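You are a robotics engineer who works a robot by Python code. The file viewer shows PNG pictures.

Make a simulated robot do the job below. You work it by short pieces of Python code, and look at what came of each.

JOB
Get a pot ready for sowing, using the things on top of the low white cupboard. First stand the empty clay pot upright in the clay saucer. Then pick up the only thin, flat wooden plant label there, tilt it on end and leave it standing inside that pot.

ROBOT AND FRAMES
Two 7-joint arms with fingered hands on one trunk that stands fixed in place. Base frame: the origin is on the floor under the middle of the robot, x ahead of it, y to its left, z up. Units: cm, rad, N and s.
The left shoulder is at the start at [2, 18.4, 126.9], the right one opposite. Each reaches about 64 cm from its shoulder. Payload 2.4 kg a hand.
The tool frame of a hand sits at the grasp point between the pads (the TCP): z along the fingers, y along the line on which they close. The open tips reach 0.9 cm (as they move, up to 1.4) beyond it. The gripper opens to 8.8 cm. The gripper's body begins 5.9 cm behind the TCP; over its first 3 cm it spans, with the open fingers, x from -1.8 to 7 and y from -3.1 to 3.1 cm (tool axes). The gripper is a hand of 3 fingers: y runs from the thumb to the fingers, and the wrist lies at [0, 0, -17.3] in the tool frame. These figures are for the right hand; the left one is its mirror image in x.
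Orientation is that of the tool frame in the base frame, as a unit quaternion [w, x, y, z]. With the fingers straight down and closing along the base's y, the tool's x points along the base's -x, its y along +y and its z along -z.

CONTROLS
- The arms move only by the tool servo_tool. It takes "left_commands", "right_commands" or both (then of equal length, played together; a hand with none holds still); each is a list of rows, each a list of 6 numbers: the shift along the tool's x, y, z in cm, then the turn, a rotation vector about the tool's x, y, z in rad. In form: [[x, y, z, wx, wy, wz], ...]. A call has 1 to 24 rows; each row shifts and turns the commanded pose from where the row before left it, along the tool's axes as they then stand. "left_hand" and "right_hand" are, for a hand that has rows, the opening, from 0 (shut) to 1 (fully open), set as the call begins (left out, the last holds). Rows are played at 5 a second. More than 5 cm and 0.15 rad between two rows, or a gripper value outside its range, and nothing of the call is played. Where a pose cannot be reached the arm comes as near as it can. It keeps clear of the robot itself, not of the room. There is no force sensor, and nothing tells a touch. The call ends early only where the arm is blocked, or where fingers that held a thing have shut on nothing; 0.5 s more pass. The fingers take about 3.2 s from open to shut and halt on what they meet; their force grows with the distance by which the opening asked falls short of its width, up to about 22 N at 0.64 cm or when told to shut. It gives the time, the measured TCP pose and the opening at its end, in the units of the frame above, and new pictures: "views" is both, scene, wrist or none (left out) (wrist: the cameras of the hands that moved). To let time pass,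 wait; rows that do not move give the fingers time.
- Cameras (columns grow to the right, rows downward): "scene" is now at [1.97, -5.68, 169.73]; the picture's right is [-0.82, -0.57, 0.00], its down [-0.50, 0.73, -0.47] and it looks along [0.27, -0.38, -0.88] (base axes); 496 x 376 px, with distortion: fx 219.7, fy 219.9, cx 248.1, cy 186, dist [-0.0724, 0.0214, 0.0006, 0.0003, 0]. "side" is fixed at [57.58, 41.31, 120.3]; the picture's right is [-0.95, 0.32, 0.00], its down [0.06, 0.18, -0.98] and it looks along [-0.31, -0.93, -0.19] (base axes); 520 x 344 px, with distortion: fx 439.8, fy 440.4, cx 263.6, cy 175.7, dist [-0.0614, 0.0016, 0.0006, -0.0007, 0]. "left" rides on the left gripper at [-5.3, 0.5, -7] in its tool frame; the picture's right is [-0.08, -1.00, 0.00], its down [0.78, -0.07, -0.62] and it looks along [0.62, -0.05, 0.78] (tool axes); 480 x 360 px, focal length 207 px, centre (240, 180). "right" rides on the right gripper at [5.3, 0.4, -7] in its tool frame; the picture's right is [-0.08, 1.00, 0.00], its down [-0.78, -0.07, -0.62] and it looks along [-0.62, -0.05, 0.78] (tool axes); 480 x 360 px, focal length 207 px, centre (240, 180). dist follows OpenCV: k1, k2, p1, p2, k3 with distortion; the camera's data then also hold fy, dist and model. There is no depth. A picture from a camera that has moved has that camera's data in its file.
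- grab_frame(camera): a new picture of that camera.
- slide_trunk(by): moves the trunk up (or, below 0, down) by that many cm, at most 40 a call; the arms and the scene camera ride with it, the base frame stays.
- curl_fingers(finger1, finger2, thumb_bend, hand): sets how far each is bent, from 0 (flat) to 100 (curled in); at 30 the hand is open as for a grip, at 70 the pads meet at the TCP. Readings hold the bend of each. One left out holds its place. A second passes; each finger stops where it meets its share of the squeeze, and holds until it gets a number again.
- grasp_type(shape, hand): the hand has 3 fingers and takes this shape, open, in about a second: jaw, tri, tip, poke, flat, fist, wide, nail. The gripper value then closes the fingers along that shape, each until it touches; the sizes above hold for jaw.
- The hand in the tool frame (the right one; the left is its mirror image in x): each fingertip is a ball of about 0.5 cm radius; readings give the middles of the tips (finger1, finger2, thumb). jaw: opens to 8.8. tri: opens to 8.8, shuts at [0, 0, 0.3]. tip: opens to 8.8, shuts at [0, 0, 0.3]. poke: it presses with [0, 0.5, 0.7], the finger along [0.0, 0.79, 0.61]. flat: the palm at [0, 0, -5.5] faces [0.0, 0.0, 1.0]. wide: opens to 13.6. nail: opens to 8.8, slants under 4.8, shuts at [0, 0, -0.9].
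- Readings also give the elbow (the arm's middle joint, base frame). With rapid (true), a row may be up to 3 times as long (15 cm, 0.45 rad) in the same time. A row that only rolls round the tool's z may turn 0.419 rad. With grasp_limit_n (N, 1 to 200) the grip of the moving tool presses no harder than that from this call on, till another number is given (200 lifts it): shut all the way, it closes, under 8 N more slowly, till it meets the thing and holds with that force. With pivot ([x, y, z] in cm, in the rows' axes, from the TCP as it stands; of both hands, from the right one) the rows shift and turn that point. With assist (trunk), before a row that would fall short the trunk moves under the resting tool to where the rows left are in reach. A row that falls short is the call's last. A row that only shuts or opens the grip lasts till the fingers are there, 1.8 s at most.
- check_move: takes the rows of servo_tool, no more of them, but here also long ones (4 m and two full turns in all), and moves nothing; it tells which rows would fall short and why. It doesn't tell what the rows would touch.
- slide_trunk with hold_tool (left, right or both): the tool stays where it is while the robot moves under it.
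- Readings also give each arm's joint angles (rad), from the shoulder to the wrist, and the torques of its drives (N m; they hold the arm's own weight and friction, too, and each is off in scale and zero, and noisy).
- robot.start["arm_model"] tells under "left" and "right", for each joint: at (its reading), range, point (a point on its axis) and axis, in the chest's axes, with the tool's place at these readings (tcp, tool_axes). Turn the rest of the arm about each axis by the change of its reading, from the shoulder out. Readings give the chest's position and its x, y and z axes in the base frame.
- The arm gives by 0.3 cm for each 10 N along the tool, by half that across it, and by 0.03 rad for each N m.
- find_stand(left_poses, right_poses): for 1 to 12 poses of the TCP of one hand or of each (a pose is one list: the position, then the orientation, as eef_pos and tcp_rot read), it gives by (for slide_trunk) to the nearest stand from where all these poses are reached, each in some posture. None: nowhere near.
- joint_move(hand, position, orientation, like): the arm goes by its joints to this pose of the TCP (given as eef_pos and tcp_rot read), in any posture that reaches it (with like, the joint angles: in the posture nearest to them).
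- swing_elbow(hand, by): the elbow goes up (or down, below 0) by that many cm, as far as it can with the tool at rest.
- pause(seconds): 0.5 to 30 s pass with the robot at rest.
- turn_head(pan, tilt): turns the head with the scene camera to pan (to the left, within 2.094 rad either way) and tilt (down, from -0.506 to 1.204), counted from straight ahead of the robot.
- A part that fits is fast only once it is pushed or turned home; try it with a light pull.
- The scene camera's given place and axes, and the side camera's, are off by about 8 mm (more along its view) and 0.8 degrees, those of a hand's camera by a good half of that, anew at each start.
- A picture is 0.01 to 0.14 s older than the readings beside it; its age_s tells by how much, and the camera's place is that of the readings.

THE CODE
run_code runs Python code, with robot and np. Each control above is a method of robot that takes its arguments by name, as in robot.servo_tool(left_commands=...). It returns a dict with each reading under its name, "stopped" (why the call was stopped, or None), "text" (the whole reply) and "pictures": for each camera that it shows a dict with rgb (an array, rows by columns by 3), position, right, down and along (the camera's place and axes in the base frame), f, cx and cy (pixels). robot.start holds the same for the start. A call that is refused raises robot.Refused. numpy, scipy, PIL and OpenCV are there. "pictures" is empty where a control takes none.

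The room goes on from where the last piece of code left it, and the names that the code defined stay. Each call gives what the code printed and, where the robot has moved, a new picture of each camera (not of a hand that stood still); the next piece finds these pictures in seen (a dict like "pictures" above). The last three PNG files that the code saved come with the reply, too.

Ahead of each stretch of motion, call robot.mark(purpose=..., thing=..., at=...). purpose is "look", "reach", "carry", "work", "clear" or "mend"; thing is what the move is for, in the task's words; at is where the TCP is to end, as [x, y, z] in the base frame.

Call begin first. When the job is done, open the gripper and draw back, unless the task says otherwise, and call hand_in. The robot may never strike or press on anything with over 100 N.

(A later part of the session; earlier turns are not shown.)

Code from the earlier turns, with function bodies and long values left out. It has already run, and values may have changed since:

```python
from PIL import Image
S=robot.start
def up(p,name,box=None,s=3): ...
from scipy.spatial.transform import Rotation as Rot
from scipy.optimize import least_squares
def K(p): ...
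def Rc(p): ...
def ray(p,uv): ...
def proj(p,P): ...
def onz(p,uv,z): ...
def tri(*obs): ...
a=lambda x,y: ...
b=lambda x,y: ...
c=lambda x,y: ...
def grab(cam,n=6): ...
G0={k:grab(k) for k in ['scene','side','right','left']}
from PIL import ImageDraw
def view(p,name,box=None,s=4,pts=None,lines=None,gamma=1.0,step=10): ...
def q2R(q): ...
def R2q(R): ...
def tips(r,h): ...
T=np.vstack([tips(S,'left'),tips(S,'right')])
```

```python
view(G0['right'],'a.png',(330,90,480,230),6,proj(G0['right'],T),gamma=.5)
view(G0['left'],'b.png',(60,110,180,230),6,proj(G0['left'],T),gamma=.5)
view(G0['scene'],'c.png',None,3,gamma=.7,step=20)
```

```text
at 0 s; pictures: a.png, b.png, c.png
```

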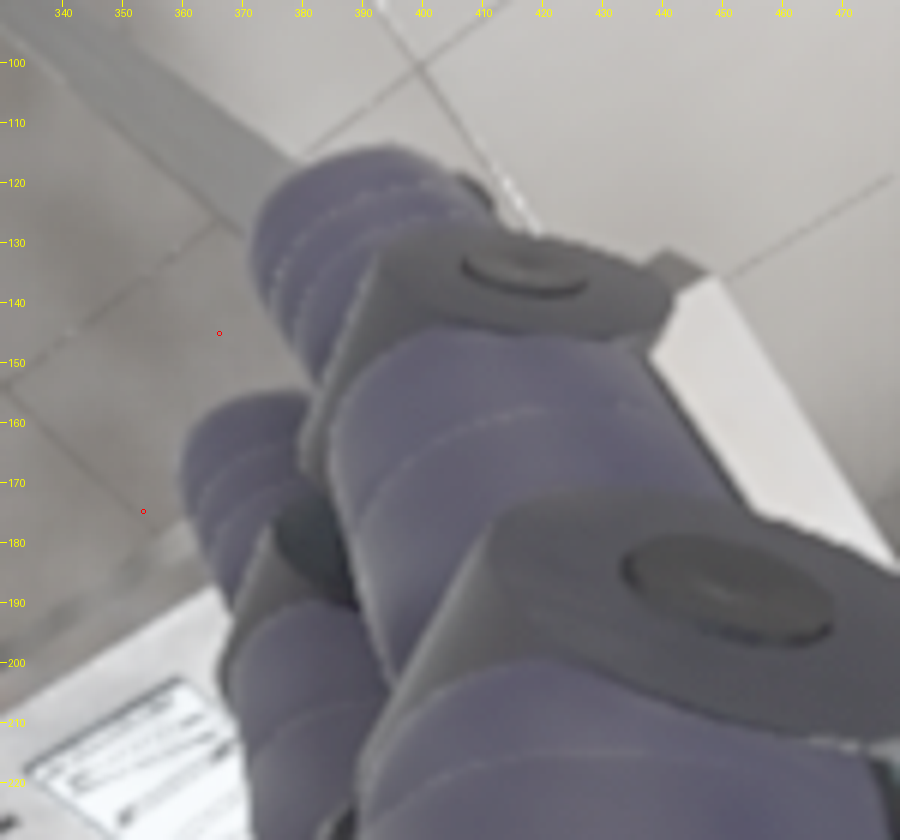

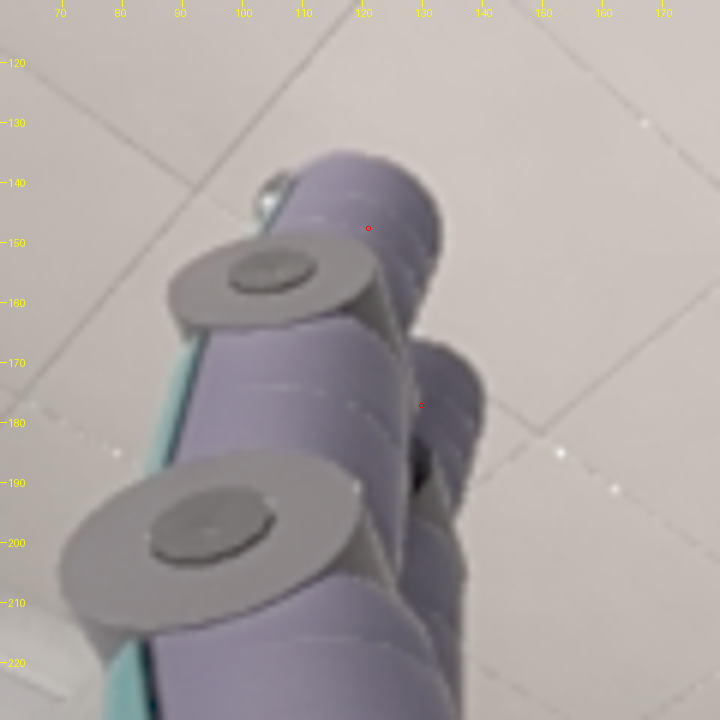

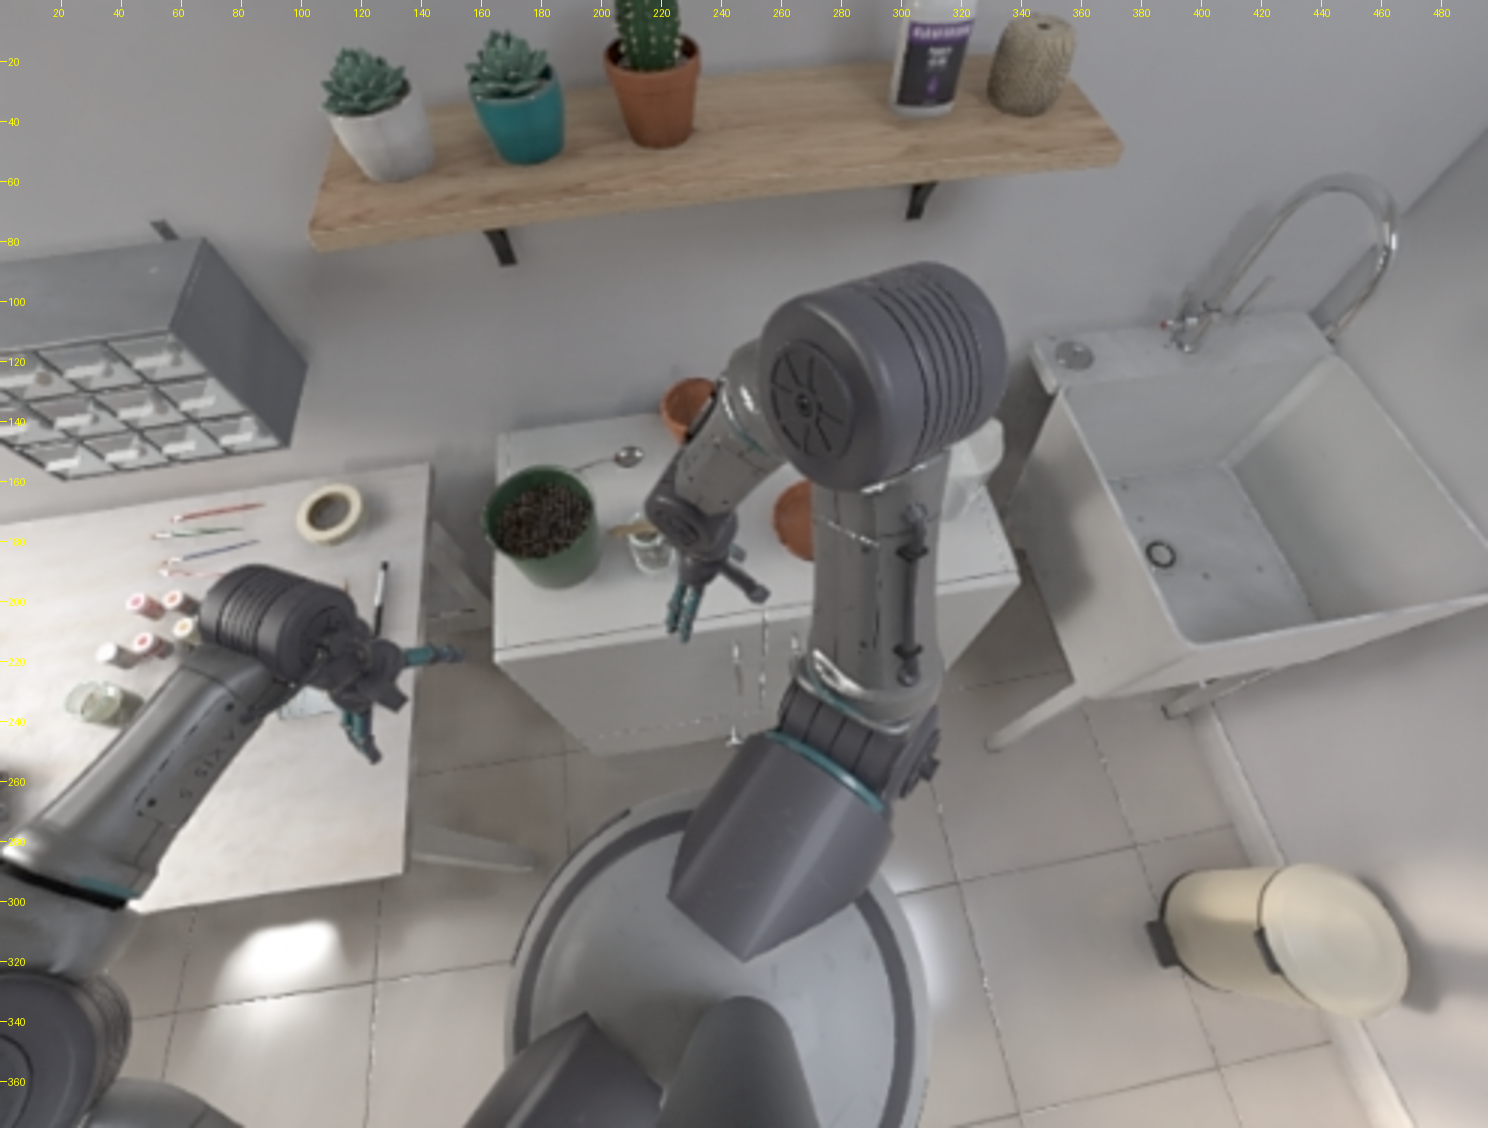

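```python
def mk(x0,y0,s): return lambda x,y:(x0+(x+.5)/s-.5,y0+(y+.5)/s-.5)
sa=mk(90,200,7);sb=mk(220,200,8);scc=mk(150,110,7);ra=mk(0,0,5);rb=mk(80,110,5);lc=mk(280,0,5);scb=mk(100,170,7)
IM={'side0':('side',G0['side']),'scene0':('scene',G0['scene']),'right0':('right',G0['right']),'left0':('left',G0['left'])}
OBS={
'gin':[('side0',sb(636,702)),('right0',ra(833,372)),('left0',lc(585,607)),('scene0',scc(732,650))],
'gout':[('side0',sb(700,718)),('right0',ra(856,324)),('left0',lc(544,631)),('scene0',scc(734,677))],
'cro':[('side0',sb(1088,286)),('left0',lc(727,1080)),('scene0',scc(1331,587))],
'cri':[('side0',sb(1040,274)),('left0',lc(759,1068)),('scene0',scc(1322,563))],
'clo':[('right0',rb(1200,381)),('scene0',scc(104,776))],
'cli':[('right0',rb(1172,405)),('scene0',scc(104,747))],
'hRb':[('side0',sb(756,860)),('right0',ra(790,198)),('left0',lc(500,650))],
'hRt':[('side0',sb(886,822)),('right0',ra(822,90)),('left0',lc(441,702))],
'hLb':[('side0',sb(628,1017)),('right0',ra(1008,384)),('left0',lc(441,510))],
'hLt':[('side0',sb(772,982)),('right0',ra(1058,308))],
'spoon':[('right0',rb(450,542)),('scene0',scc(417,296))],
'pen':[('right0',rb(1098,674)),('scene0',scb(198,124))],
'ltip':[('right0',rb(702,491)),('scene0',scc(366,474))],
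'lb1':[('right0',rb(441,322)),('side0',sa(1000,355))],
'lb2':[('right0',rb(420,348)),('side0',sa(952,348))],
}
Tn=lambda h,sx:np.array(S[h+'_eef_pos'])+np.array([[.8*sx,4.9,.33],[-.8*sx,4.9,.33],[0,-5.02,.33]])@q2R(S[h+'_tcp_rot']).T
TL=Tn('left',-1);TR=Tn('right',1)
KNOWN=[('side0',TL[0],(376.5,120),1),('side0',TL[1],(389.7,119.8),1),('side0',TR[0],(364,146.3),1),('side0',TR[1],(355.7,146.5),1),('side0',TR[2],(331.5,139.6),1),
('scene0',TR[0],(227.7,211.8),1),('scene0',TR[1],(223.5,209),1),('scene0',TR[2],(246.3,184.7),1),('scene0',TL[1],(124.5,252),1),('scene0',TL[2],(152.3,218),1),
('left0',TR[0],(399.5,245.8),1.5),('left0',TR[1],(407.5,237.2),1.5),('left0',TL[0],(119.5,147.5),2.5),('left0',TL[1],(128.5,177.5),2.5),('left0',TL[2],(345,180),2.5),
('right0',TR[0],(390.5,131.5),2.5),('right0',TR[1],(375,169),2.5),('right0',TR[2],(110,170),2.5)]
CIRC={'saucer':([23,-56,82,7.5],[('right0',ra(*q)) for q in [(56,320),(85,240),(185,201),(300,228),(420,292),(520,390),(571,520),(545,625),(430,680),(300,645),(170,540),(85,420)]]+[('side0',sb(*q)) for q in [(146,395),(200,342),(300,314),(400,307),(500,317),(590,348),(638,395)]]+[('left0',lc(*q)) for q in [(830,768),(890,789),(960,779)]]+[('scene0',scc(*q)) for q in [(754,435),(775,382),(830,351)]]),
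'pot':([48,-58,89,5],[('side0',sa(*q)) for q in [(323,200),(350,168),(420,145),(500,139),(580,144),(640,162),(665,188)]]+[('scene0',scc(*q)) for q in [(493,185),(508,143),(545,117),(590,112)]]+[('right0',rb(*q)) for q in [(225,652),(244,625)]]),
'green':([53,-28,92,8],[('side0',sa(*q)) for q in [(62,510),(120,435),(250,378),(450,351),(620,362),(730,405),(762,460)]]+[('right0',rb(*q)) for q in [(628,665),(660,725),(740,765),(820,776),(920,757),(985,712),(1002,660)]]+[('scene0',scc(*q)) for q in [(78,435),(110,368),(170,325),(230,314),(300,342)]]),
'sjar':([33.5,-42.6,84,2],[('right0',ra(*q)) for q in [(727,720),(745,684),(790,682),(830,706),(843,740),(825,772),(790,780),(745,758)]]+[('left0',lc(*q)) for q in [(873,405),(900,430),(950,415),(997,350),(970,313),(915,338)]]+[('side0',sb(*q)) for q in [(128,528),(197,502),(268,524)]]),
'jar':([41,-36.4,88.6,2.7],[('right0',rb(*q)) for q in [(499,405),(520,448),(570,466),(635,445),(652,412),(620,368),(575,354)]]+[('side0',sa(*q)) for q in [(772,425),(800,402),(860,392),(965,420)]]),
}
PLANE=['gin','gout','cro','cri','clo','cli']
SAMEZ=[('ltip','lb1'),('lb1','lb2')]
CAMS=['side','scene','right','left']
def corr(p,d):
    q=dict(p);R=Rc(p);U,_,Vt=np.linalg.svd(R);R=U@Vt
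    q['position']=np.array(p['position'])+R.T@d[:3]
    R2=Rot.from_rotvec(d[3:6]).as_matrix().T@R
    q['right'],q['down'],q['along']=R2; return q
def circ_res(p,uvs,cx):
    th=np.linspace(0,2*np.pi,241)
    C=proj(p,np.c_[cx[0]+cx[3]*np.cos(th),cx[1]+cx[3]*np.sin(th),np.full_like(th,cx[2])])
    out=[]
    for uv in uvs:
        A=C[:-1];B=C[1:]-A;w=np.array(uv)-A;t=np.clip((w*B).sum(1)/(B*B).sum(1),0,1);e=w-t[:,None]*B;i=np.argmin((e*e).sum(1))
        out.append((B[i,0]*w[i,1]-B[i,1]*w[i,0])/np.linalg.norm(B[i]))
    return out
def BA():
    names=list(OBS);cn=list(CIRC)
    x0=np.r_[np.zeros(24),np.concatenate([tri(*[(IM[i][1],uv) for i,uv in OBS[n]])[0] for n in names]),np.concatenate([CIRC[n][0] for n in cn]),80]
    def un(x):
        D={k:x[6*i:6*i+6] for i,k in enumerate(CAMS)};X={n:x[24+3*i:27+3*i] for i,n in enumerate(names)};o=24+3*len(names)
        C={n:x[o+4*i:o+4*i+4] for i,n in enumerate(cn)};return D,X,C,x[-1]
    def f(x):
        D,X,C,z=un(x);Q={i:corr(p,D[k]) for i,(k,p) in IM.items()};r=[]
        for k in CAMS:
            m=1 if k in('side','scene') else .6
            r+=list(D[k]/(m*np.array([.6,.6,1.6,.01,.01,.01])))
        for n in names:
            for i,uv in OBS[n]: r+=list((proj(Q[i],X[n])[0]-uv)/.6)
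        for i,P,uv,s in KNOWN: r+=list((proj(Q[i],P)[0]-uv)/s)
        for n in cn:
            for i in dict.fromkeys(i for i,_ in CIRC[n][1]):
                r+=[e/.7 for e in circ_res(Q[i],[uv for j,uv in CIRC[n][1] if j==i],C[n])]
        for n in PLANE: r.append((X[n][2]-z)/.1)
        for n,m in SAMEZ: r.append((X[n][2]-X[m][2])/.1)
        return np.array(r)
    s=least_squares(f,x0,loss='soft_l1',x_scale='jac',max_nfev=40)
    D,X,C,z=un(s.x);sg=un(np.sqrt(np.diag(np.linalg.pinv(s.jac.T@s.jac))))
    print('rms',np.sqrt(np.mean(s.fun**2)),'max',np.abs(s.fun).max(),'z',z,sg[3])
    for k in D: print(k,D[k].round(3))
    for k in X: print(k,X[k].round(2),sg[1][k].round(2))
    for k in C: print(k,C[k].round(2),sg[2][k].round(2))
    return D,X,C,z
D,X,C,ZT=BA()
```

```text
rms 0.5802143494678206 max 2.2312761002920976 z 79.93753341946478 0.29192324021180127
side [-0.196 -0.089  0.056 -0.002  0.005 -0.006]
scene [ 0.221 -0.142 -0.41  -0.004 -0.015 -0.012]
right [ 0.074  0.219  1.398  0.004 -0.004 -0.003]
left [ 0.21   0.025 -0.324  0.002  0.004 -0.002]
gin [ 22.74 -38.14  79.94] [0.16 0.24 0.29]
gout [ 21.43 -36.93  79.91] [0.16 0.23 0.29]
cro [ -6.64 -64.94  79.93] [0.35 0.48 0.3 ]
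cri [ -5.41 -66.27  79.95] [0.34 0.49 0.3 ]
clo [49.61 -8.76 79.94] [0.31 0.25 0.31]
cli [51.01 -9.95 79.95] [0.33 0.26 0.31]
hRb [ 18.1  -40.05  73.72] [0.2  0.28 0.38]
hRt [ 15.36 -37.49  75.5 ] [0.2  0.26 0.39]
hLb [ 24.74 -33.51  73.69] [0.17 0.24 0.36]
hLt [ 22.08 -30.85  75.6 ] [0.17 0.21 0.34]
spoon [ 56.25 -47.14  81.65] [0.93 0.64 0.98]
pen [ 78.99 -10.08  76.06] [0.93 0.37 0.8 ]
ltip [ 45.66 -31.56  89.28] [0.28 0.23 0.27]
lb1 [ 36.74 -39.47  89.27] [0.17 0.24 0.26]
lb2 [ 37.85 -40.58  89.25] [0.18 0.26 0.26]
saucer [ 23.77 -54.42  83.04   7.38] [0.18 0.44 0.35 0.1 ]
pot [ 49.04 -57.42  90.03   5.47] [0.25 0.44 0.33 0.13]
green [ 53.68 -27.65  92.61   7.81] [0.24 0.22 0.26 0.08]
sjar [ 33.59 -41.99  84.5    2.02] [0.15 0.26 0.28 0.05]
jar [ 41.49 -35.83  88.94   2.85] [0.2  0.23 0.27 0.08]
at 0 s; pictures: none, as the robot has not moved
```

```python
Q={k:corr(G0[k],D[k]) for k in G0}
def onplane(p,uv,n,d):
    o,v=ray(p,uv);n=np.array(n,float);return o+v*(d-o@n)/(v@n)
Rr=q2R(S['right_tcp_rot']);pr=np.array(S['right_eef_pos'])
for uv in [(424,246.5),(448.5,267)]: print('f2 joint',((onplane(Q['left'],uv,[1,0,0],22.0)-pr)@Rr).round(2))
for uv in [(417,134.5),(451,188)]: print('f1 joint',((onplane(Q['right'],uv,[1,0,0],19.0)-pr)@Rr).round(2))
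for uv in [(89,177),(70,229)]: print('th joint',((onplane(Q['right'],uv,[1,0,0],19.75)-pr)@Rr).round(2))
for uv in [(355.5,138),(354,123.5),(349,105)]: print('f2 side',((onplane(Q['side'],uv,[1,0,0],21.3)-pr)@Rr).round(2))
print('shelf corner',tri((Q['side'],(286,54)),(Q['scene'],(372,53))))
print('back left corner',onz(Q['scene'],scc(112,243),ZT))
print('back edge',onz(Q['right'],rb(400,625),ZT),onz(Q['side'],sa(740,240),ZT))
print('jug',onz(Q['side'],sb(570,272),ZT),'sponge',onz(Q['side'],sa(985,292),ZT),onz(Q['side'],sa(808,252),ZT),onz(Q['side'],sa(1072,245),ZT),'spray',onz(Q['side'],sa(1020,165),ZT))
print('left table',onz(Q['scene'],(133,291),75.5),onz(Q['scene'],(143,154),75.5))
AM=S['arm_model']['right']
def FK(q,chest_z):
    R=np.eye(3);t=np.zeros(3);pts=[]
    for i in range(7):
        a_=np.array(AM['axis'][i]);p_=np.array(AM['point'][i])
        pts.append(R@p_+t)
        Ri=Rot.from_rotvec(a_/np.linalg.norm(a_)*(q[i]-AM['at'][i])).as_matrix()
        t=R@(p_-Ri@p_)+t;R=R@Ri
    o=np.array([0,0,chest_z])
    return R@np.array(AM['tcp'])+t+o,R@np.array(AM['tool_axes']).T,np.array(pts)+o
for e in [0.035,0.1,0.2,0.3,0.4,0.5,0.6]:
    q=np.array(AM['at']);q[3]=e;_,_,pts=FK(q,0);print(e,np.linalg.norm(pts[5]-pts[1]).round(2))
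def Rhp(head,pitch,roll=0):
    h=np.radians(head);p=np.radians(pitch)
    z=np.array([np.cos(h)*np.cos(p),np.sin(h)*np.cos(p),-np.sin(p)]);x=np.array([np.cos(h)*np.sin(p),np.sin(h)*np.sin(p),np.cos(p)])
    return np.c_[x,np.cross(z,x),z]@Rot.from_rotvec([0,0,np.radians(roll)]).as_matrix()
for pit in [15,20,25,30]:
    for hd in [-40,-32]:
        r=robot.find_stand(right_poses=[[49.04,-57.42,84.5]+[float(v) for v in R2q(Rhp(hd,pit))]]);print(pit,hd,r['text'])
view(G0['side'],'a.png',(280,0,520,170),5,gamma=.6)
```

```text
f2 joint [-1.5   4.76 -1.21]
f2 joint [-1.5   3.95 -3.3 ]
f1 joint [ 1.5   4.4  -1.31]
f1 joint [ 1.5   3.71 -3.28]
th joint [ 0.75 -4.61 -1.12]
th joint [ 0.75 -3.84 -3.11]
f2 side [-0.8   4.79 -1.02]
f2 side [-0.8   4.13 -3.28]
f2 side [-0.8   2.3  -6.16]
shelf corner (array([  9.56, -81.44, 131.33]), [0.21, 0.21])
back left corner [ 79.37795344 -38.46621012  79.93753342]
back edge [ 65.10982758 -53.32745687  79.93753342] [ 37.24090585 -79.94219732  79.93753342]
jug [ 10.79660011 -71.89287761  79.93753342] sponge [ 29.20768847 -70.71287667  79.93753342] [ 34.86798687 -77.59480283  79.93753342] [ 24.35370809 -75.24141346  79.93753342] spray [ 23.47427121 -86.68237253  79.93753342]
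left table [41.08828329 19.87065341 75.5       ] [ 88.66362497 -28.32989399  75.5       ]
0.035 46.1
0.1 46.22
0.2 46.31
0.3 46.28
0.4 46.14
0.5 45.88
0.6 45.51
15 -40 by: None
15 -32 by: None
20 -40 by: None
20 -32 by: None
25 -40 by: None
25 -32 by: None
30 -40 by: None
30 -32 by: None
at 0 s; pictures: scene, side, a.png
```

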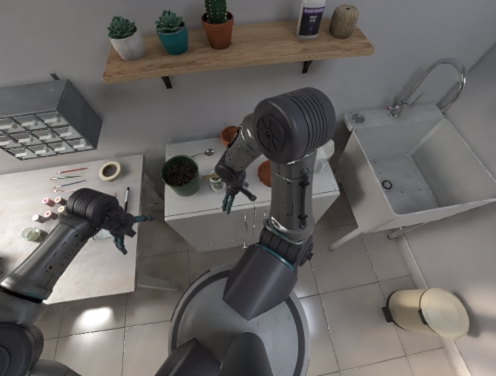

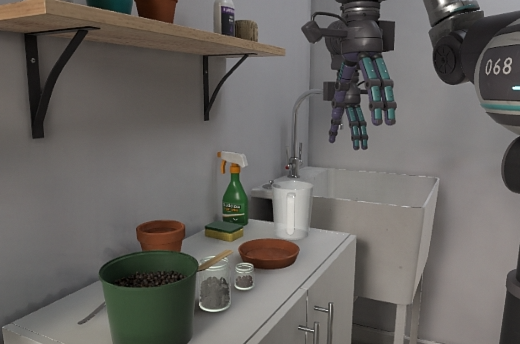

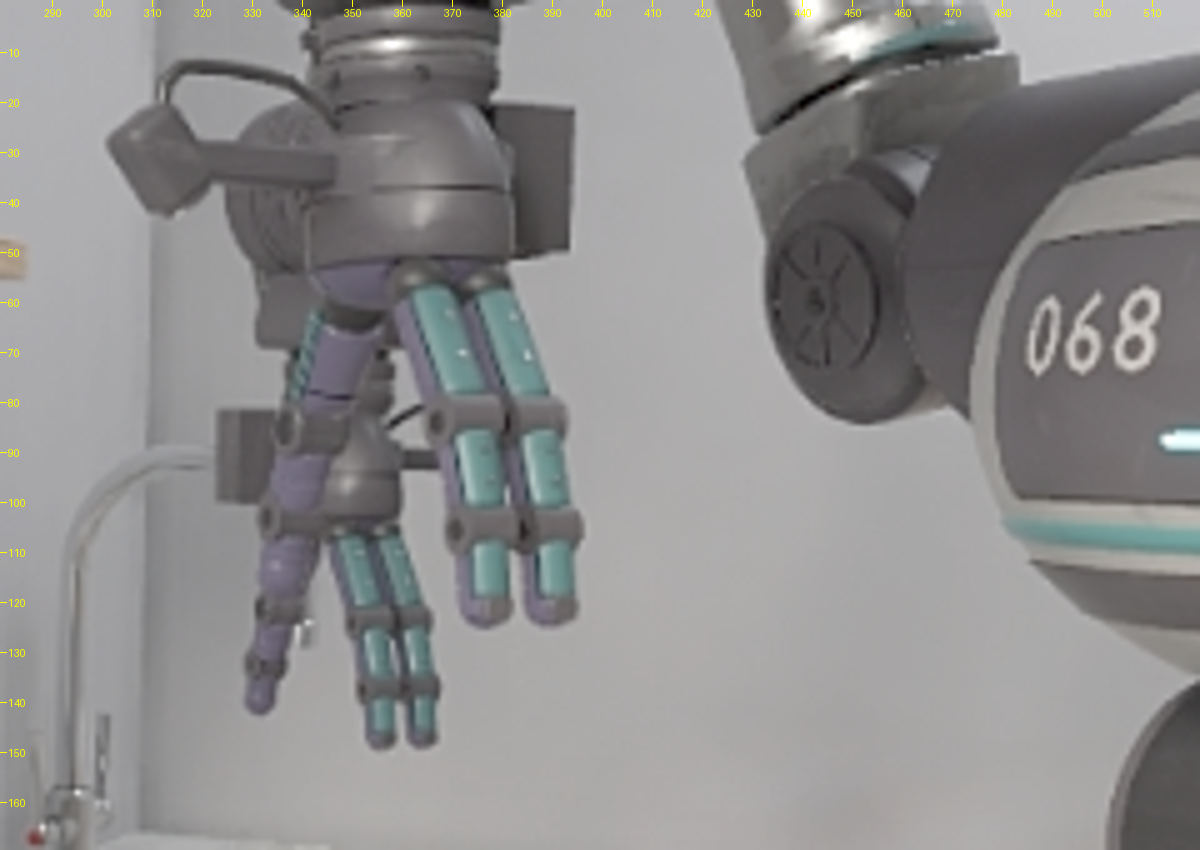

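```python
u=np.array([49.04-2,-57.42+18.42]);dist=np.linalg.norm(u);u/=dist;print(dist,np.degrees(np.arctan2(u[1],u[0])))
def fs(P,R): return robot.find_stand(right_poses=[[float(v) for v in P]+[float(v) for v in R2q(R)]])
for z in [84.5,88.5]:
  for pit in [0,10,20,30,45,60]:
    print(z,pit,[(d,fs([2+u[0]*d,-18.42+u[1]*d,z],Rhp(-40,pit))['by']) for d in [52,54,56,58,59,60,61,62]])
```

```text
61.10451374489449 -39.66150355703087
84.5 0 [(52, -30.0), (54, -40.0), (56, -40.0), (58, -40.0), (59, -40.0), (60, -40.0), (61, -40.0), (62, None)]
84.5 10 [(52, -30.0), (54, -40.0), (56, -40.0), (58, -40.0), (59, -40.0), (60, -40.0), (61, -40.0), (62, None)]
84.5 20 [(52, -30.0), (54, -30.0), (56, -30.0), (58, -30.0), (59, -30.0), (60, -40.0), (61, None), (62, None)]
84.5 30 [(52, -30.0), (54, -30.0), (56, -30.0), (58, -30.0), (59, None), (60, None), (61, None), (62, None)]
84.5 45 [(52, -30.0), (54, -30.0), (56, -30.0), (58, None), (59, None), (60, None), (61, None), (62, None)]
84.5 60 [(52, -30.0), (54, None), (56, None), (58, None), (59, None), (60, None), (61, None), (62, None)]
88.5 0 [(52, -30.0), (54, -40.0), (56, -40.0), (58, -40.0), (59, -40.0), (60, -40.0), (61, -40.0), (62, None)]
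88.5 10 [(52, -30.0), (54, -30.0), (56, -30.0), (58, -30.0), (59, -30.0), (60, -30.0), (61, None), (62, None)]
88.5 20 [(52, -30.0), (54, -30.0), (56, -30.0), (58, -30.0), (59, -30.0), (60, -30.0), (61, None), (62, None)]
88.5 30 [(52, -30.0), (54, -30.0), (56, -30.0), (58, -30.0), (59, None), (60, None), (61, None), (62, None)]
88.5 45 [(52, -20.0), (54, -20.0), (56, -30.0), (58, None), (59, None), (60, None), (61, None), (62, None)]
88.5 60 [(52, -20.0), (54, None), (56, None), (58, None), (59, None), (60, None), (61, None), (62, None)]
at 0 s; pictures: scene, side
```

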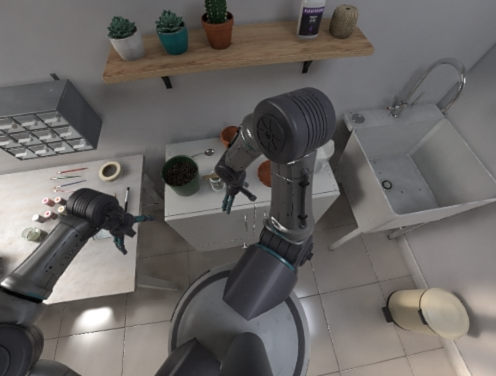

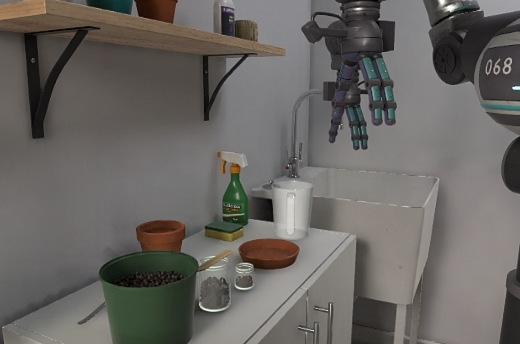

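```python
from scipy.spatial.transform import Slerp
def rows_from(poses,p,R):
    rows=[]
    for P,Rn in poses:
        P=np.array(P,float)
        rows.append([float(v) for v in np.r_[R.T@(P-p),Rot.from_matrix(R.T@Rn).as_rotvec()]]);p,R=P,Rn
    return rows
def line(p,R,P,Rn,n):
    sl=Slerp([0,1],Rot.from_matrix([R,Rn]));p=np.array(p,float);P=np.array(P,float)
    return [(p+(P-p)*t,sl(t).as_matrix()) for t in np.linspace(0,1,n+1)[1:]]
at=lambda d,z:np.array([2+u[0]*d,-18.42+u[1]*d,z])
Rg=Rhp(-40,22);zz=126.78-17.3*np.sin(np.radians(22))
poses=line(pr,Rr,at(52,zz),Rg,8)+[(at(d,zz),Rg) for d in [56,58,59,60,60.5,61,61.3,61.6,62,62.3,62.6,63]]
r=robot.check_move(right_commands=rows_from(poses,pr,Rr));print(r['text']);print({k:v for k,v in r.items() if k not in('text','pictures')})
```

```text
right hand would fall short: row 19, 20 (row 19: the arm is stretched; short by 0.3 cm and 0.0 rad; no clear posture reaches the last pose from here; with assist the robot looks for a place from which the rows are in reach)
right fingertips at the last pose, as now bent (base frame): [[47.9, -62.9, 120.9], [47.4, -62.5, 119.4], [53.9, -55.1, 120.2]]
{'stopped': None, 'right hand would fall short': 'row 19, 20 (row 19: the arm is stretched; short by 0.3 cm and 0.0 rad; no clear posture reaches the last pose from here; with assist the robot looks for a place from which the rows are in reach)', 'right fingertips at the last pose, as now bent (base frame)': [[47.9, -62.9, 120.9], [47.4, -62.5, 119.4], [53.9, -55.1, 120.2]]}
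at 0 s; pictures: scene, side
```

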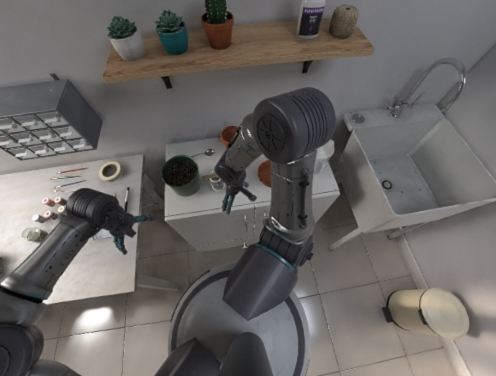

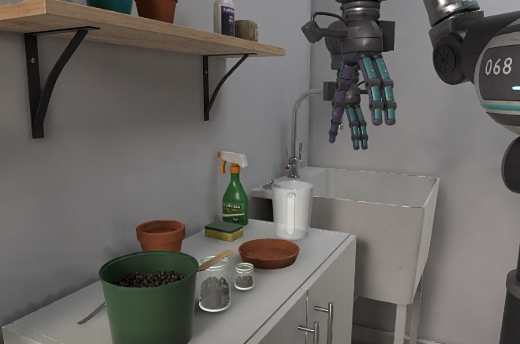

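```python
def circ(p,c_,z,r_):
    th=np.linspace(0,2*np.pi,61);return proj(p,np.c_[c_[0]+r_*np.cos(th),c_[1]+r_*np.sin(th),np.full_like(th,z)])
for q in [(230,392),(270,410),(292,455)]:
    P=onz(Q['right'],rb(*q),ZT);print('base r',np.linalg.norm(P[:2]-C['pot'][:2]).round(2))
def ease(n,a=0.25):
    t=(np.arange(n)+.5)/n;v=np.minimum(1,np.minimum(t,1-t)/a+.15);return np.cumsum(v)/v.sum()
def wline(p,R,P,Rn,n,back=0.0,a=.25):
    sl=Slerp([0,1],Rot.from_matrix([R,Rn]));w0=np.array(p)-back*R[:,2];w1=np.array(P)-back*Rn[:,2];out=[]
    for t in ease(n,a):
        Rt=sl(min(t,1)).as_matrix();out.append((w0+(w1-w0)*t+back*Rt[:,2],Rt))
    return out
def lim(rows):
    A=np.array(rows);return np.linalg.norm(A[:,:3],axis=1).max().round(2),np.linalg.norm(A[:,3:],axis=1).max().round(3),len(rows)
Rg=Rhp(-34,22)
Ppre=np.array([49.04,-57.42,84.3])-Rg[:,2]*12+np.array([0,0,3.5+31])
poses=wline(pr,Rr,Ppre,Rg,23,back=10,a=.2)
rows=rows_from(poses,pr,Rr);print(Ppre,lim(rows))
for P,R in poses[::3]: print(P.round(1),(P-17.3*R[:,2]).round(1))
print(robot.check_move(right_commands=rows)['text'])
```

```text
base r 2.97
base r 3.39
base r 3.65
[ 39.81595697 -51.19830442 123.29527912] (np.float64(2.0), np.float64(0.135), 23)
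[ 20.6 -25.6 112.2] [ 20.7 -25.3 129.5]
[ 21.6 -29.4 112.9] [ 22.1 -26.4 129.9]
[ 23.7 -34.8 114.3] [ 23.7 -27.9 130.2]
[ 26.5 -39.8 116.1] [ 24.7 -29.8 130.2]
[ 29.8 -44.  118.2] [ 25.3 -32.2 130. ]
[ 33.5 -47.4 120.2] [ 25.7 -35.2 129.7]
[ 37.2 -49.8 122.1] [ 26.1 -38.9 129.7]
[ 39.5 -51.1 123.2] [ 26.5 -41.8 129.8]
every row is in reach
right fingertips at the last pose, as now bent (base frame): [[37.7, -55.7, 123.9], [37.2, -55.4, 122.5], [42.9, -47.3, 123.2]]
at 0 s; pictures: scene, side
```

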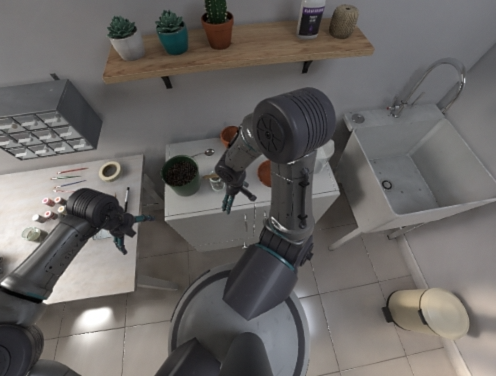

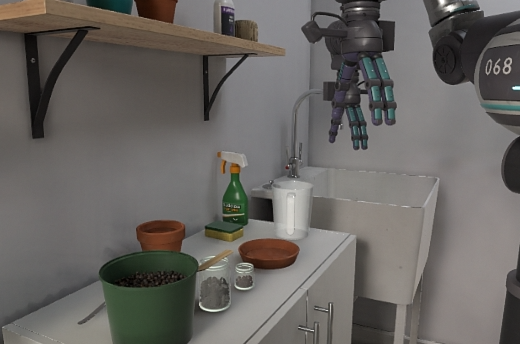

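```python
Nn=np.array([1,-1,0])/2**.5
sh=[onz(Q['scene'],uv,131.3)@Nn for uv in [(105,82),(200,72),(300,61)]];print(sh)
cam_n=max((P-7*R[:,2]+7.5*R[:,0])@Nn for P,R in poses);print(cam_n)
def show(r):
    for k in ['stopped','time_s','right_eef_pos','right_tcp_rot','right_width','right_bend','right_fingertips','right_joint angles','right_joint torques','right_elbow','chest position']: print(k,r.get(k))
if min(sh)-cam_n>2.5:
    robot.mark(purpose='reach',thing='empty clay pot',at=[49.0,-57.4,84.3])
    r=robot.servo_tool(right_commands=rows);show(r)
    cmd=poses[-1]
    G1={k:grab(k) for k in ['scene','side','right']};r1=r
```

```text
[np.float64(64.77293681603321), np.float64(63.5149097734279), np.float64(63.71515723417881)]
60.7436894008539
stopped None
time_s 4.9
right_eef_pos [40.02, -51.14, 123.33]
right_tcp_rot [0.164, 0.792, -0.245, 0.535]
right_width 8.78
right_bend [30.0, 30.0, 30.0]
right_fingertips [[0.75, 4.93, 0.29], [-0.82, 4.89, 0.42], [0.01, -5.09, 0.38]]
right_joint angles [2.871, 0.806, -0.394, 1.7, -2.854, -0.421, -2.403]
right_joint torques [4.22, -4.92, 1.74, -1.9, -0.11, -0.11, -0.04]
right_elbow [8.61, -36.65, 141.44]
chest position [0.03, -0.05, 126.78]
at 5 s; pictures: scene, right, side
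```

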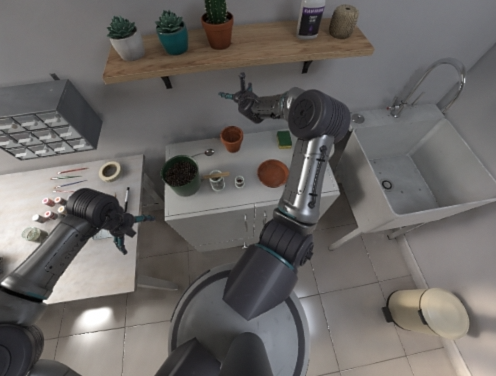

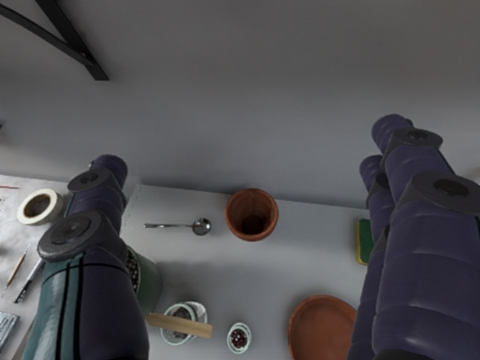

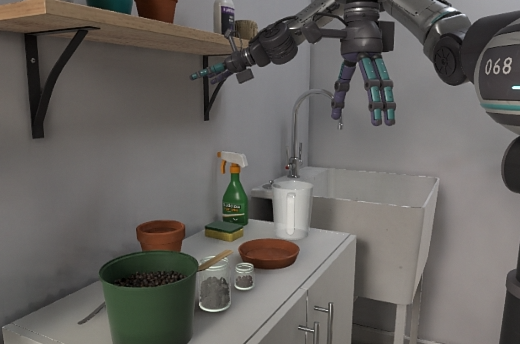

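```python
Q1={k:corr(G1[k],D[k]) for k in G1}
def allc(p): return [circ(p,c_[:2],c_[2],c_[3]) for c_ in C.values()]
LP=[X['ltip'],X['lb1'],X['lb2']]
view(G1['right'],'a.png',(130,170,370,360),6,proj(Q1['right'],LP),allc(Q1['right']),gamma=.6)
view(G1['scene'],'b.png',(190,60,310,200),8,proj(Q1['scene'],np.vstack([LP,tips(r1,'right')])),allc(Q1['scene']),gamma=.7)
view(G1['side'],'c.png',(180,0,340,110),8,proj(Q1['side'],tips(r1,'right')),gamma=.6)
```

```text
at 5 s; pictures: a.png, b.png, c.png
```

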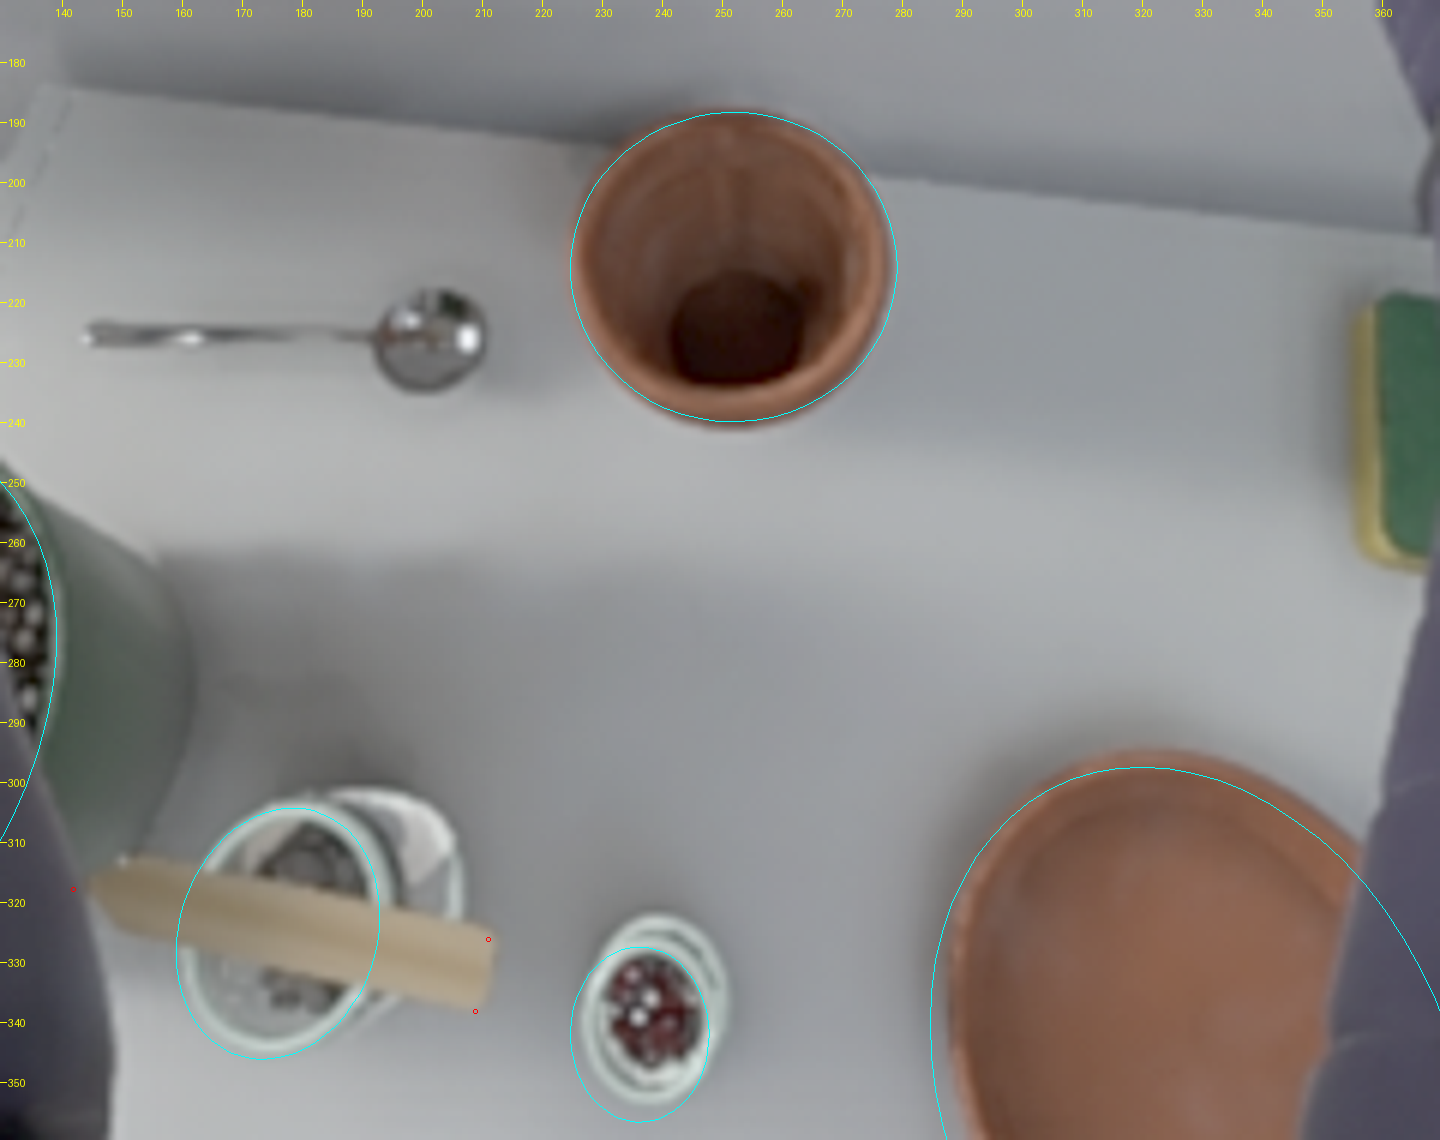

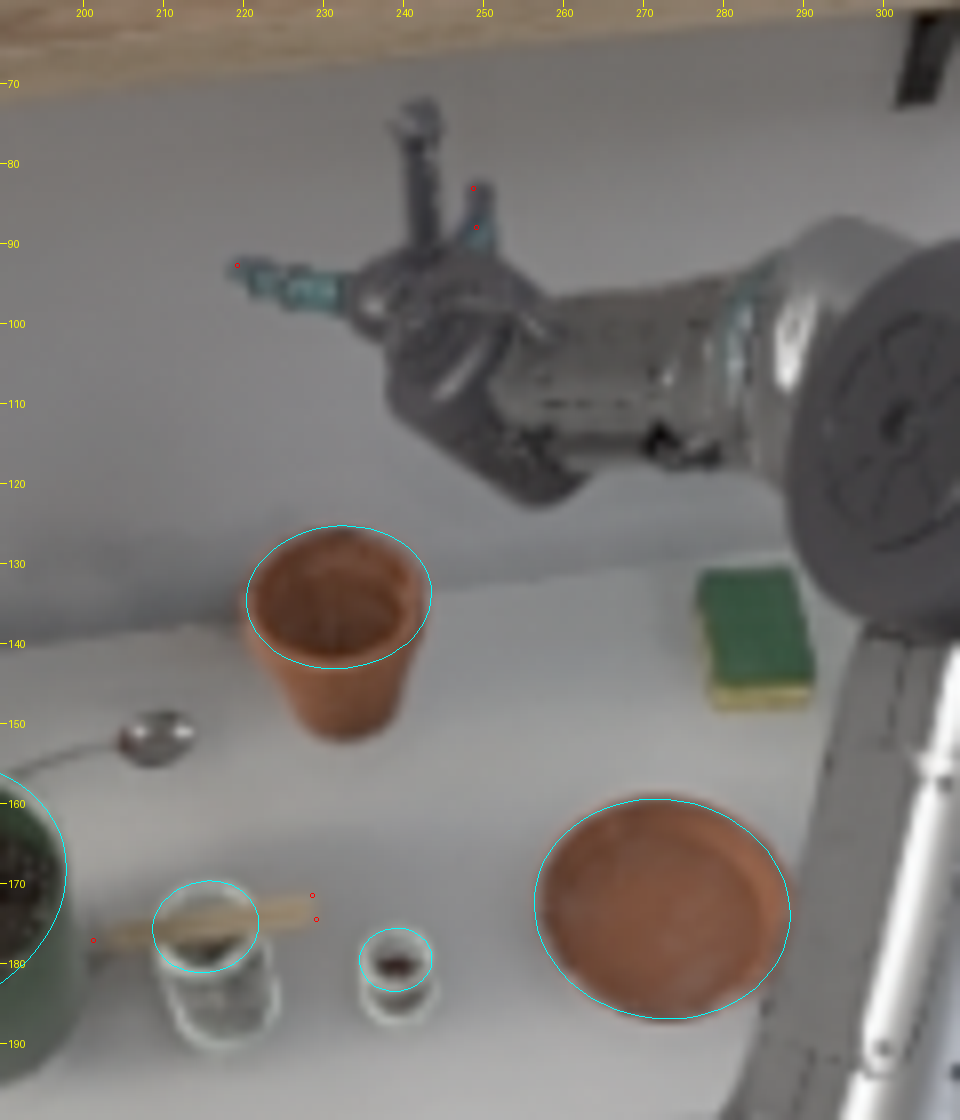

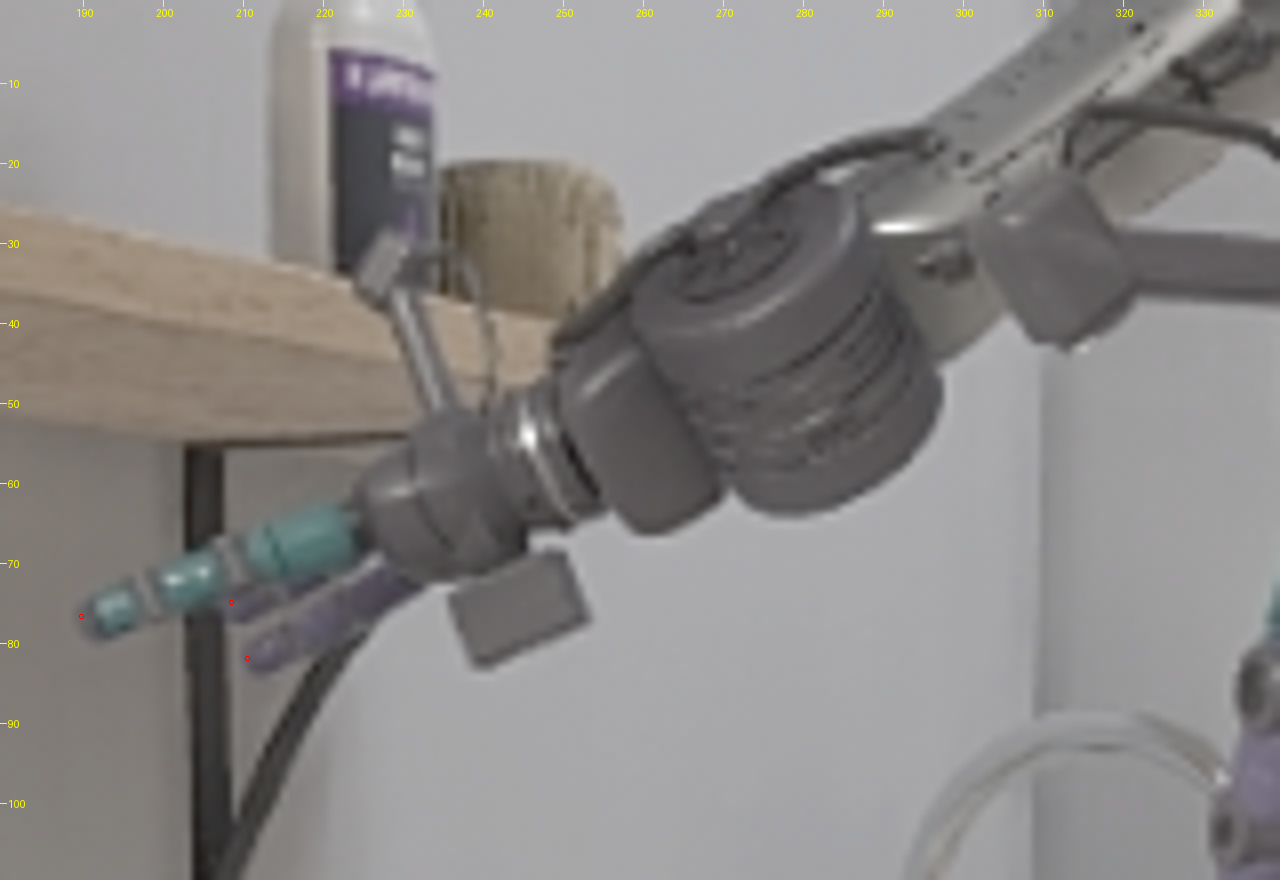

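```python
r1a=mk(130,170,6);s1b=mk(190,60,8);d1c=mk(180,0,8)
IM['right1']=('right',G1['right']);IM['scene1']=('scene',G1['scene']);IM['side1']=('side',G1['side'])
OBS['ltip'].append(('right1',r1a(86,883)));OBS['lb1']+= [('right1',r1a(483,1009))];OBS['lb2']+=[('right1',r1a(498,930))]
OBS['spoon'].append(('right1',r1a(430,341)))
OBS['bl']=[('right1',r1a(38,84)),('scene0',scc(112,243))];PLANE.append('bl')
TIP=np.array([[.8,4.9,.33],[-.8,4.9,.33],[0,-5.02,.33]])
T1=np.array(r1['right_eef_pos'])+TIP@q2R(r1['right_tcp_rot']).T
KNOWN+=[('side1',T1[2],d1c(102,620),1),('side1',T1[1],d1c(264,655),1),('scene1',T1[0],s1b(480,193),1),('scene1',T1[2],s1b(243,270),1)]
CIRC['pot'][1].extend([('right1',r1a(*q)) for q in [(570,270),(612,160),(735,106),(850,152),(895,265),(850,380),(735,430),(615,380)]]+[('scene1',s1b(*q)) for q in [(425,570),(390,536)]])
CIRC['saucer'][1].extend([('right1',r1a(*q)) for q in [(963,1130),(945,1000),(970,870),(1050,775),(1150,747),(1260,772),(1350,838)]]+[('scene1',s1b(*q)) for q in [(660,796),(750,826),(792,910)]])
CIRC['jar'][1].extend([('right1',r1a(*q)) for q in [(181,960),(205,1025),(270,1055),(340,1020),(380,890),(350,825),(300,803),(235,832)]])
CIRC['sjar'][1].extend([('right1',r1a(*q)) for q in [(582,1020),(600,1080),(648,1105),(700,1070),(712,1020),(650,942)]])
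D,X,C,ZT=BA()
Q1={k:corr(G1[k],D[k]) for k in G1};Q={k:corr(G0[k],D[k]) for k in G0}
for q in [(300,722),(345,743),(390,725)]: print('base r',np.linalg.norm(onz(Q1['scene'],s1b(*q),ZT)[:2]-C['pot'][:2]).round(2))
for q in [(230,392),(270,410),(292,455)]: print('base r',np.linalg.norm(onz(Q['right'],rb(*q),ZT)[:2]-C['pot'][:2]).round(2))
for z in [80.5,81,82]: print('floor',z,[np.linalg.norm(onz(Q1['right'],r1a(*q),z)[:2]-C['pot'][:2]).round(2) for q in [(668,340),(737,270),(805,335)]])
print('inner rim',[np.linalg.norm(onz(Q1['right'],r1a(*q),90)[:2]-C['pot'][:2]).round(2) for q in [(590,270),(872,265),(735,390)]])
R1=q2R(r1['right_tcp_rot']);p1=np.array(r1['right_eef_pos'])
for q in [(447,597),(482,668),(591,622),(790,518),(655,534),(940,400)]:
    print('body',((onplane(Q1['side'],d1c(*q),R1[:,1],R1[:,1]@p1)-p1)@R1).round(2))
def silh(p,uv,c_):
    o,v=ray(p,uv);t=((np.array(c_[:2])-o[:2])@v[:2])/(v[:2]@v[:2]);P=o+t*v;return np.linalg.norm(P[:2]-c_[:2]).round(2),P[2].round(2)
print([silh(Q['side'],sa(*q),C['pot']) for q in [(330,265),(347,292),(365,355),(664,250),(646,285),(635,358)]])
```

```text
rms 0.6295245368170953 max 2.6541463757820316 z 79.61034825843319 0.2035960504483243
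side [-0.197 -0.115 -0.379 -0.003  0.003 -0.007]
scene [ 0.246 -0.216 -0.66  -0.004 -0.015 -0.014]
right [ 0.047  0.241  1.359  0.006 -0.005 -0.004]
left [ 0.2    0.029 -0.322  0.002  0.005 -0.005]
gin [ 22.73 -38.35  79.61] [0.09 0.14 0.2 ]
gout [ 21.41 -37.13  79.58] [0.09 0.14 0.21]
cro [ -6.74 -65.34  79.6 ] [0.23 0.34 0.22]
cri [ -5.51 -66.67  79.62] [0.23 0.34 0.22]
clo [49.77 -8.71 79.61] [0.25 0.18 0.22]
cli [51.18 -9.91 79.62] [0.27 0.19 0.23]
hRb [ 18.04 -40.31  73.31] [0.11 0.18 0.27]
hRt [ 15.26 -37.71  75.11] [0.12 0.18 0.32]
hLb [ 24.73 -33.68  73.3 ] [0.1  0.15 0.25]
hLt [ 22.05 -30.99  75.24] [0.11 0.15 0.24]
spoon [ 56.51 -47.33  81.38] [0.25 0.14 0.39]
pen [ 79.41 -10.01  75.6 ] [0.85 0.25 0.7 ]
ltip [ 45.75 -31.72  89.04] [0.13 0.09 0.18]
lb1 [ 36.78 -39.61  89.04] [0.1  0.09 0.16]
lb2 [ 37.97 -40.8   88.99] [0.09 0.08 0.17]
bl [ 79.98 -38.32  79.62] [0.32 0.19 0.23]
saucer [ 23.82 -55.1   82.46   7.52] [0.06 0.14 0.2  0.05]
pot [ 49.22 -57.5   89.78   5.59] [0.12 0.13 0.22 0.06]
green [ 53.91 -27.72  92.37   7.87] [0.14 0.09 0.16 0.07]
sjar [ 33.72 -42.25  84.21   1.96] [0.07 0.09 0.18 0.04]
jar [ 41.57 -35.9   88.77   2.85] [0.09 0.06 0.16 0.04]
base r 3.47
base r 3.16
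base r 3.17
base r 2.8
base r 3.14
base r 3.46
floor 80.5 [np.float64(2.95), np.float64(2.94), np.float64(2.58)]
floor 81 [np.float64(2.91), np.float64(2.76), np.float64(2.56)]
floor 82 [np.float64(2.86), np.float64(2.39), np.float64(2.56)]
inner rim [np.float64(4.84), np.float64(4.65), np.float64(4.59)]
body [-2.25  0.   -6.81]
body [-4.25  0.   -7.01]
body [ -4.27   0.   -10.13]
body [ -3.85   0.   -15.83]
body [ -2.89   0.   -12.48]
body [ -2.66   0.   -20.33]
[(np.float64(5.46), np.float64(87.6)), (np.float64(4.97), np.float64(86.63)), (np.float64(4.51), np.float64(84.41)), (np.float64(5.32), np.float64(87.37)), (np.float64(4.69), np.float64(86.17)), (np.float64(4.25), np.float64(83.63))]
at 5 s; pictures: none, as the robot has not moved
```

```python
RG=np.array(AM['range'])
def IK(P,R,q0,cz,w=0.3):
    def f(q):
        p,Rq,_=FK(q,cz);return np.r_[p-P,20*Rot.from_matrix(Rq@R.T).as_rotvec(),w*(q-q0)]
    s=least_squares(f,np.clip(q0,RG[:,0]+.011,RG[:,1]-.011),bounds=(RG[:,0]+.01,RG[:,1]-.01));return s.x,np.linalg.norm(s.fun[:6])
pc=np.r_[C['pot'][:2],83.9];scn=np.r_[C['saucer'][:2],84.5];Z=np.array([0,0,1.])
Rl=Rhp(-135,110);Rs=Rhp(-40,22)
plan=[(pc-Rg[:,2]*6+.7*Z,Rg),(pc,Rg),(pc+6*Z-Rg[:,2]*1,Rg),(scn+6*Z,Rs),(scn,Rs),(scn-Rs[:,2]*8.5+Z,Rs),(scn-Rs[:,2]*8.5+10*Z,Rs),(np.array([36.5,-41,96]),Rl),(np.array([38.5,-39.1,88.7]),Rl),(np.array([38.5,-39.1,96]),Rl),(np.array([24.8,-57,104]),Rhp(-70,35)),(np.array([24.8,-57,91]),Rhp(-70,35))]
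q=np.array(r1['right_joint angles']);p,R=cmd[0]-31*Z,cmd[1]
for P,Rn in plan:
    for PP,RR in line(p,R,P,Rn,6): q,e=IK(PP,RR,q,95.78)
    p,R=P,Rn;print(P.round(1),q.round(2),round(e,2),FK(q,95.78)[2][3].round(1))
pl=[];p,R=cmd
for P,Rn in plan: pl+=line(p,R,P+31*Z,Rn,2);p,R=pl[-1]
print(robot.check_move(right_commands=rows_from(pl,*cmd))['text'])
```

```text
[ 44.6 -54.4  86.8] [ 2.39  1.    0.04  1.29 -2.85 -0.35 -2.55] 0.0 [ 12.8 -38.5 103.5]
[ 49.2 -57.5  83.9] [ 1.76  0.83  0.29  0.56 -2.77  0.   -2.4 ] 0.01 [ 18.9 -35.5  96.4]
[ 48.5 -57.   90.3] [ 2.12  0.76 -0.08  0.79 -2.7   0.01 -2.33] 0.0 [ 17.9 -35.1 102.5]
[ 23.8 -55.1  90.5] [ 2.96  0.51 -0.84  2.03 -2.85 -0.51 -2.09] 6.55 [  7.3 -31.9 115. ]
[ 23.8 -55.1  84.5] [ 2.96  0.75 -0.78  2.02 -2.85 -0.66 -2.24] 6.69 [  6.8 -36.1 111.5]
[ 17.8 -50.   88.7] [ 2.96  0.39 -0.84  2.47 -2.85 -0.91 -1.94] 8.54 [  7.6 -29.4 116.5]
[ 17.8 -50.   97.7] [ 2.96  0.01 -0.94  2.36 -2.85 -0.49 -1.79] 9.34 [  7.9 -20.8 119. ]
[ 36.5 -41.   96. ] [ 2.33  0.29 -1.06  0.91 -2.24  1.63 -0.19] 0.01 [ 18.9 -27.5 110.2]
[ 38.5 -39.1  88.7] [ 2.22  0.22 -0.96  1.12 -2.16  1.41 -0.28] 0.0 [ 21.1 -25.7 108.4]
[ 38.5 -39.1  96. ] [ 2.3   0.26 -1.02  0.86 -2.21  1.63 -0.12] 0.0 [ 19.7 -26.7 109.8]
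[ 24.8 -57.  104. ] [ 2.75  0.1  -1.17  1.59 -2.77  0.35 -1.61] 0.01 [ 11.9 -23.2 117.2]
[ 24.8 -57.   91. ] [ 2.68  0.31 -0.97  1.88 -2.77 -0.19 -1.62] 0.0 [ 13.1 -27.8 115. ]
right hand would fall short: row 7, 8, 9, 10, 11, 12, 13, 14, 15 (row 7: joint 1, 5 at its end (1 is at the shoulder); short by 1.6 cm and 0.0 rad; another posture of the arm reaches the last pose; with assist the robot looks for a place from which the rows are in reach)
right fingertips at the last pose, as now bent (base frame): [[20.5, -59.5, 122.5], [20.2, -58.6, 121.2], [29.6, -55.6, 121.9]]
at 5 s; pictures: scene, side
```

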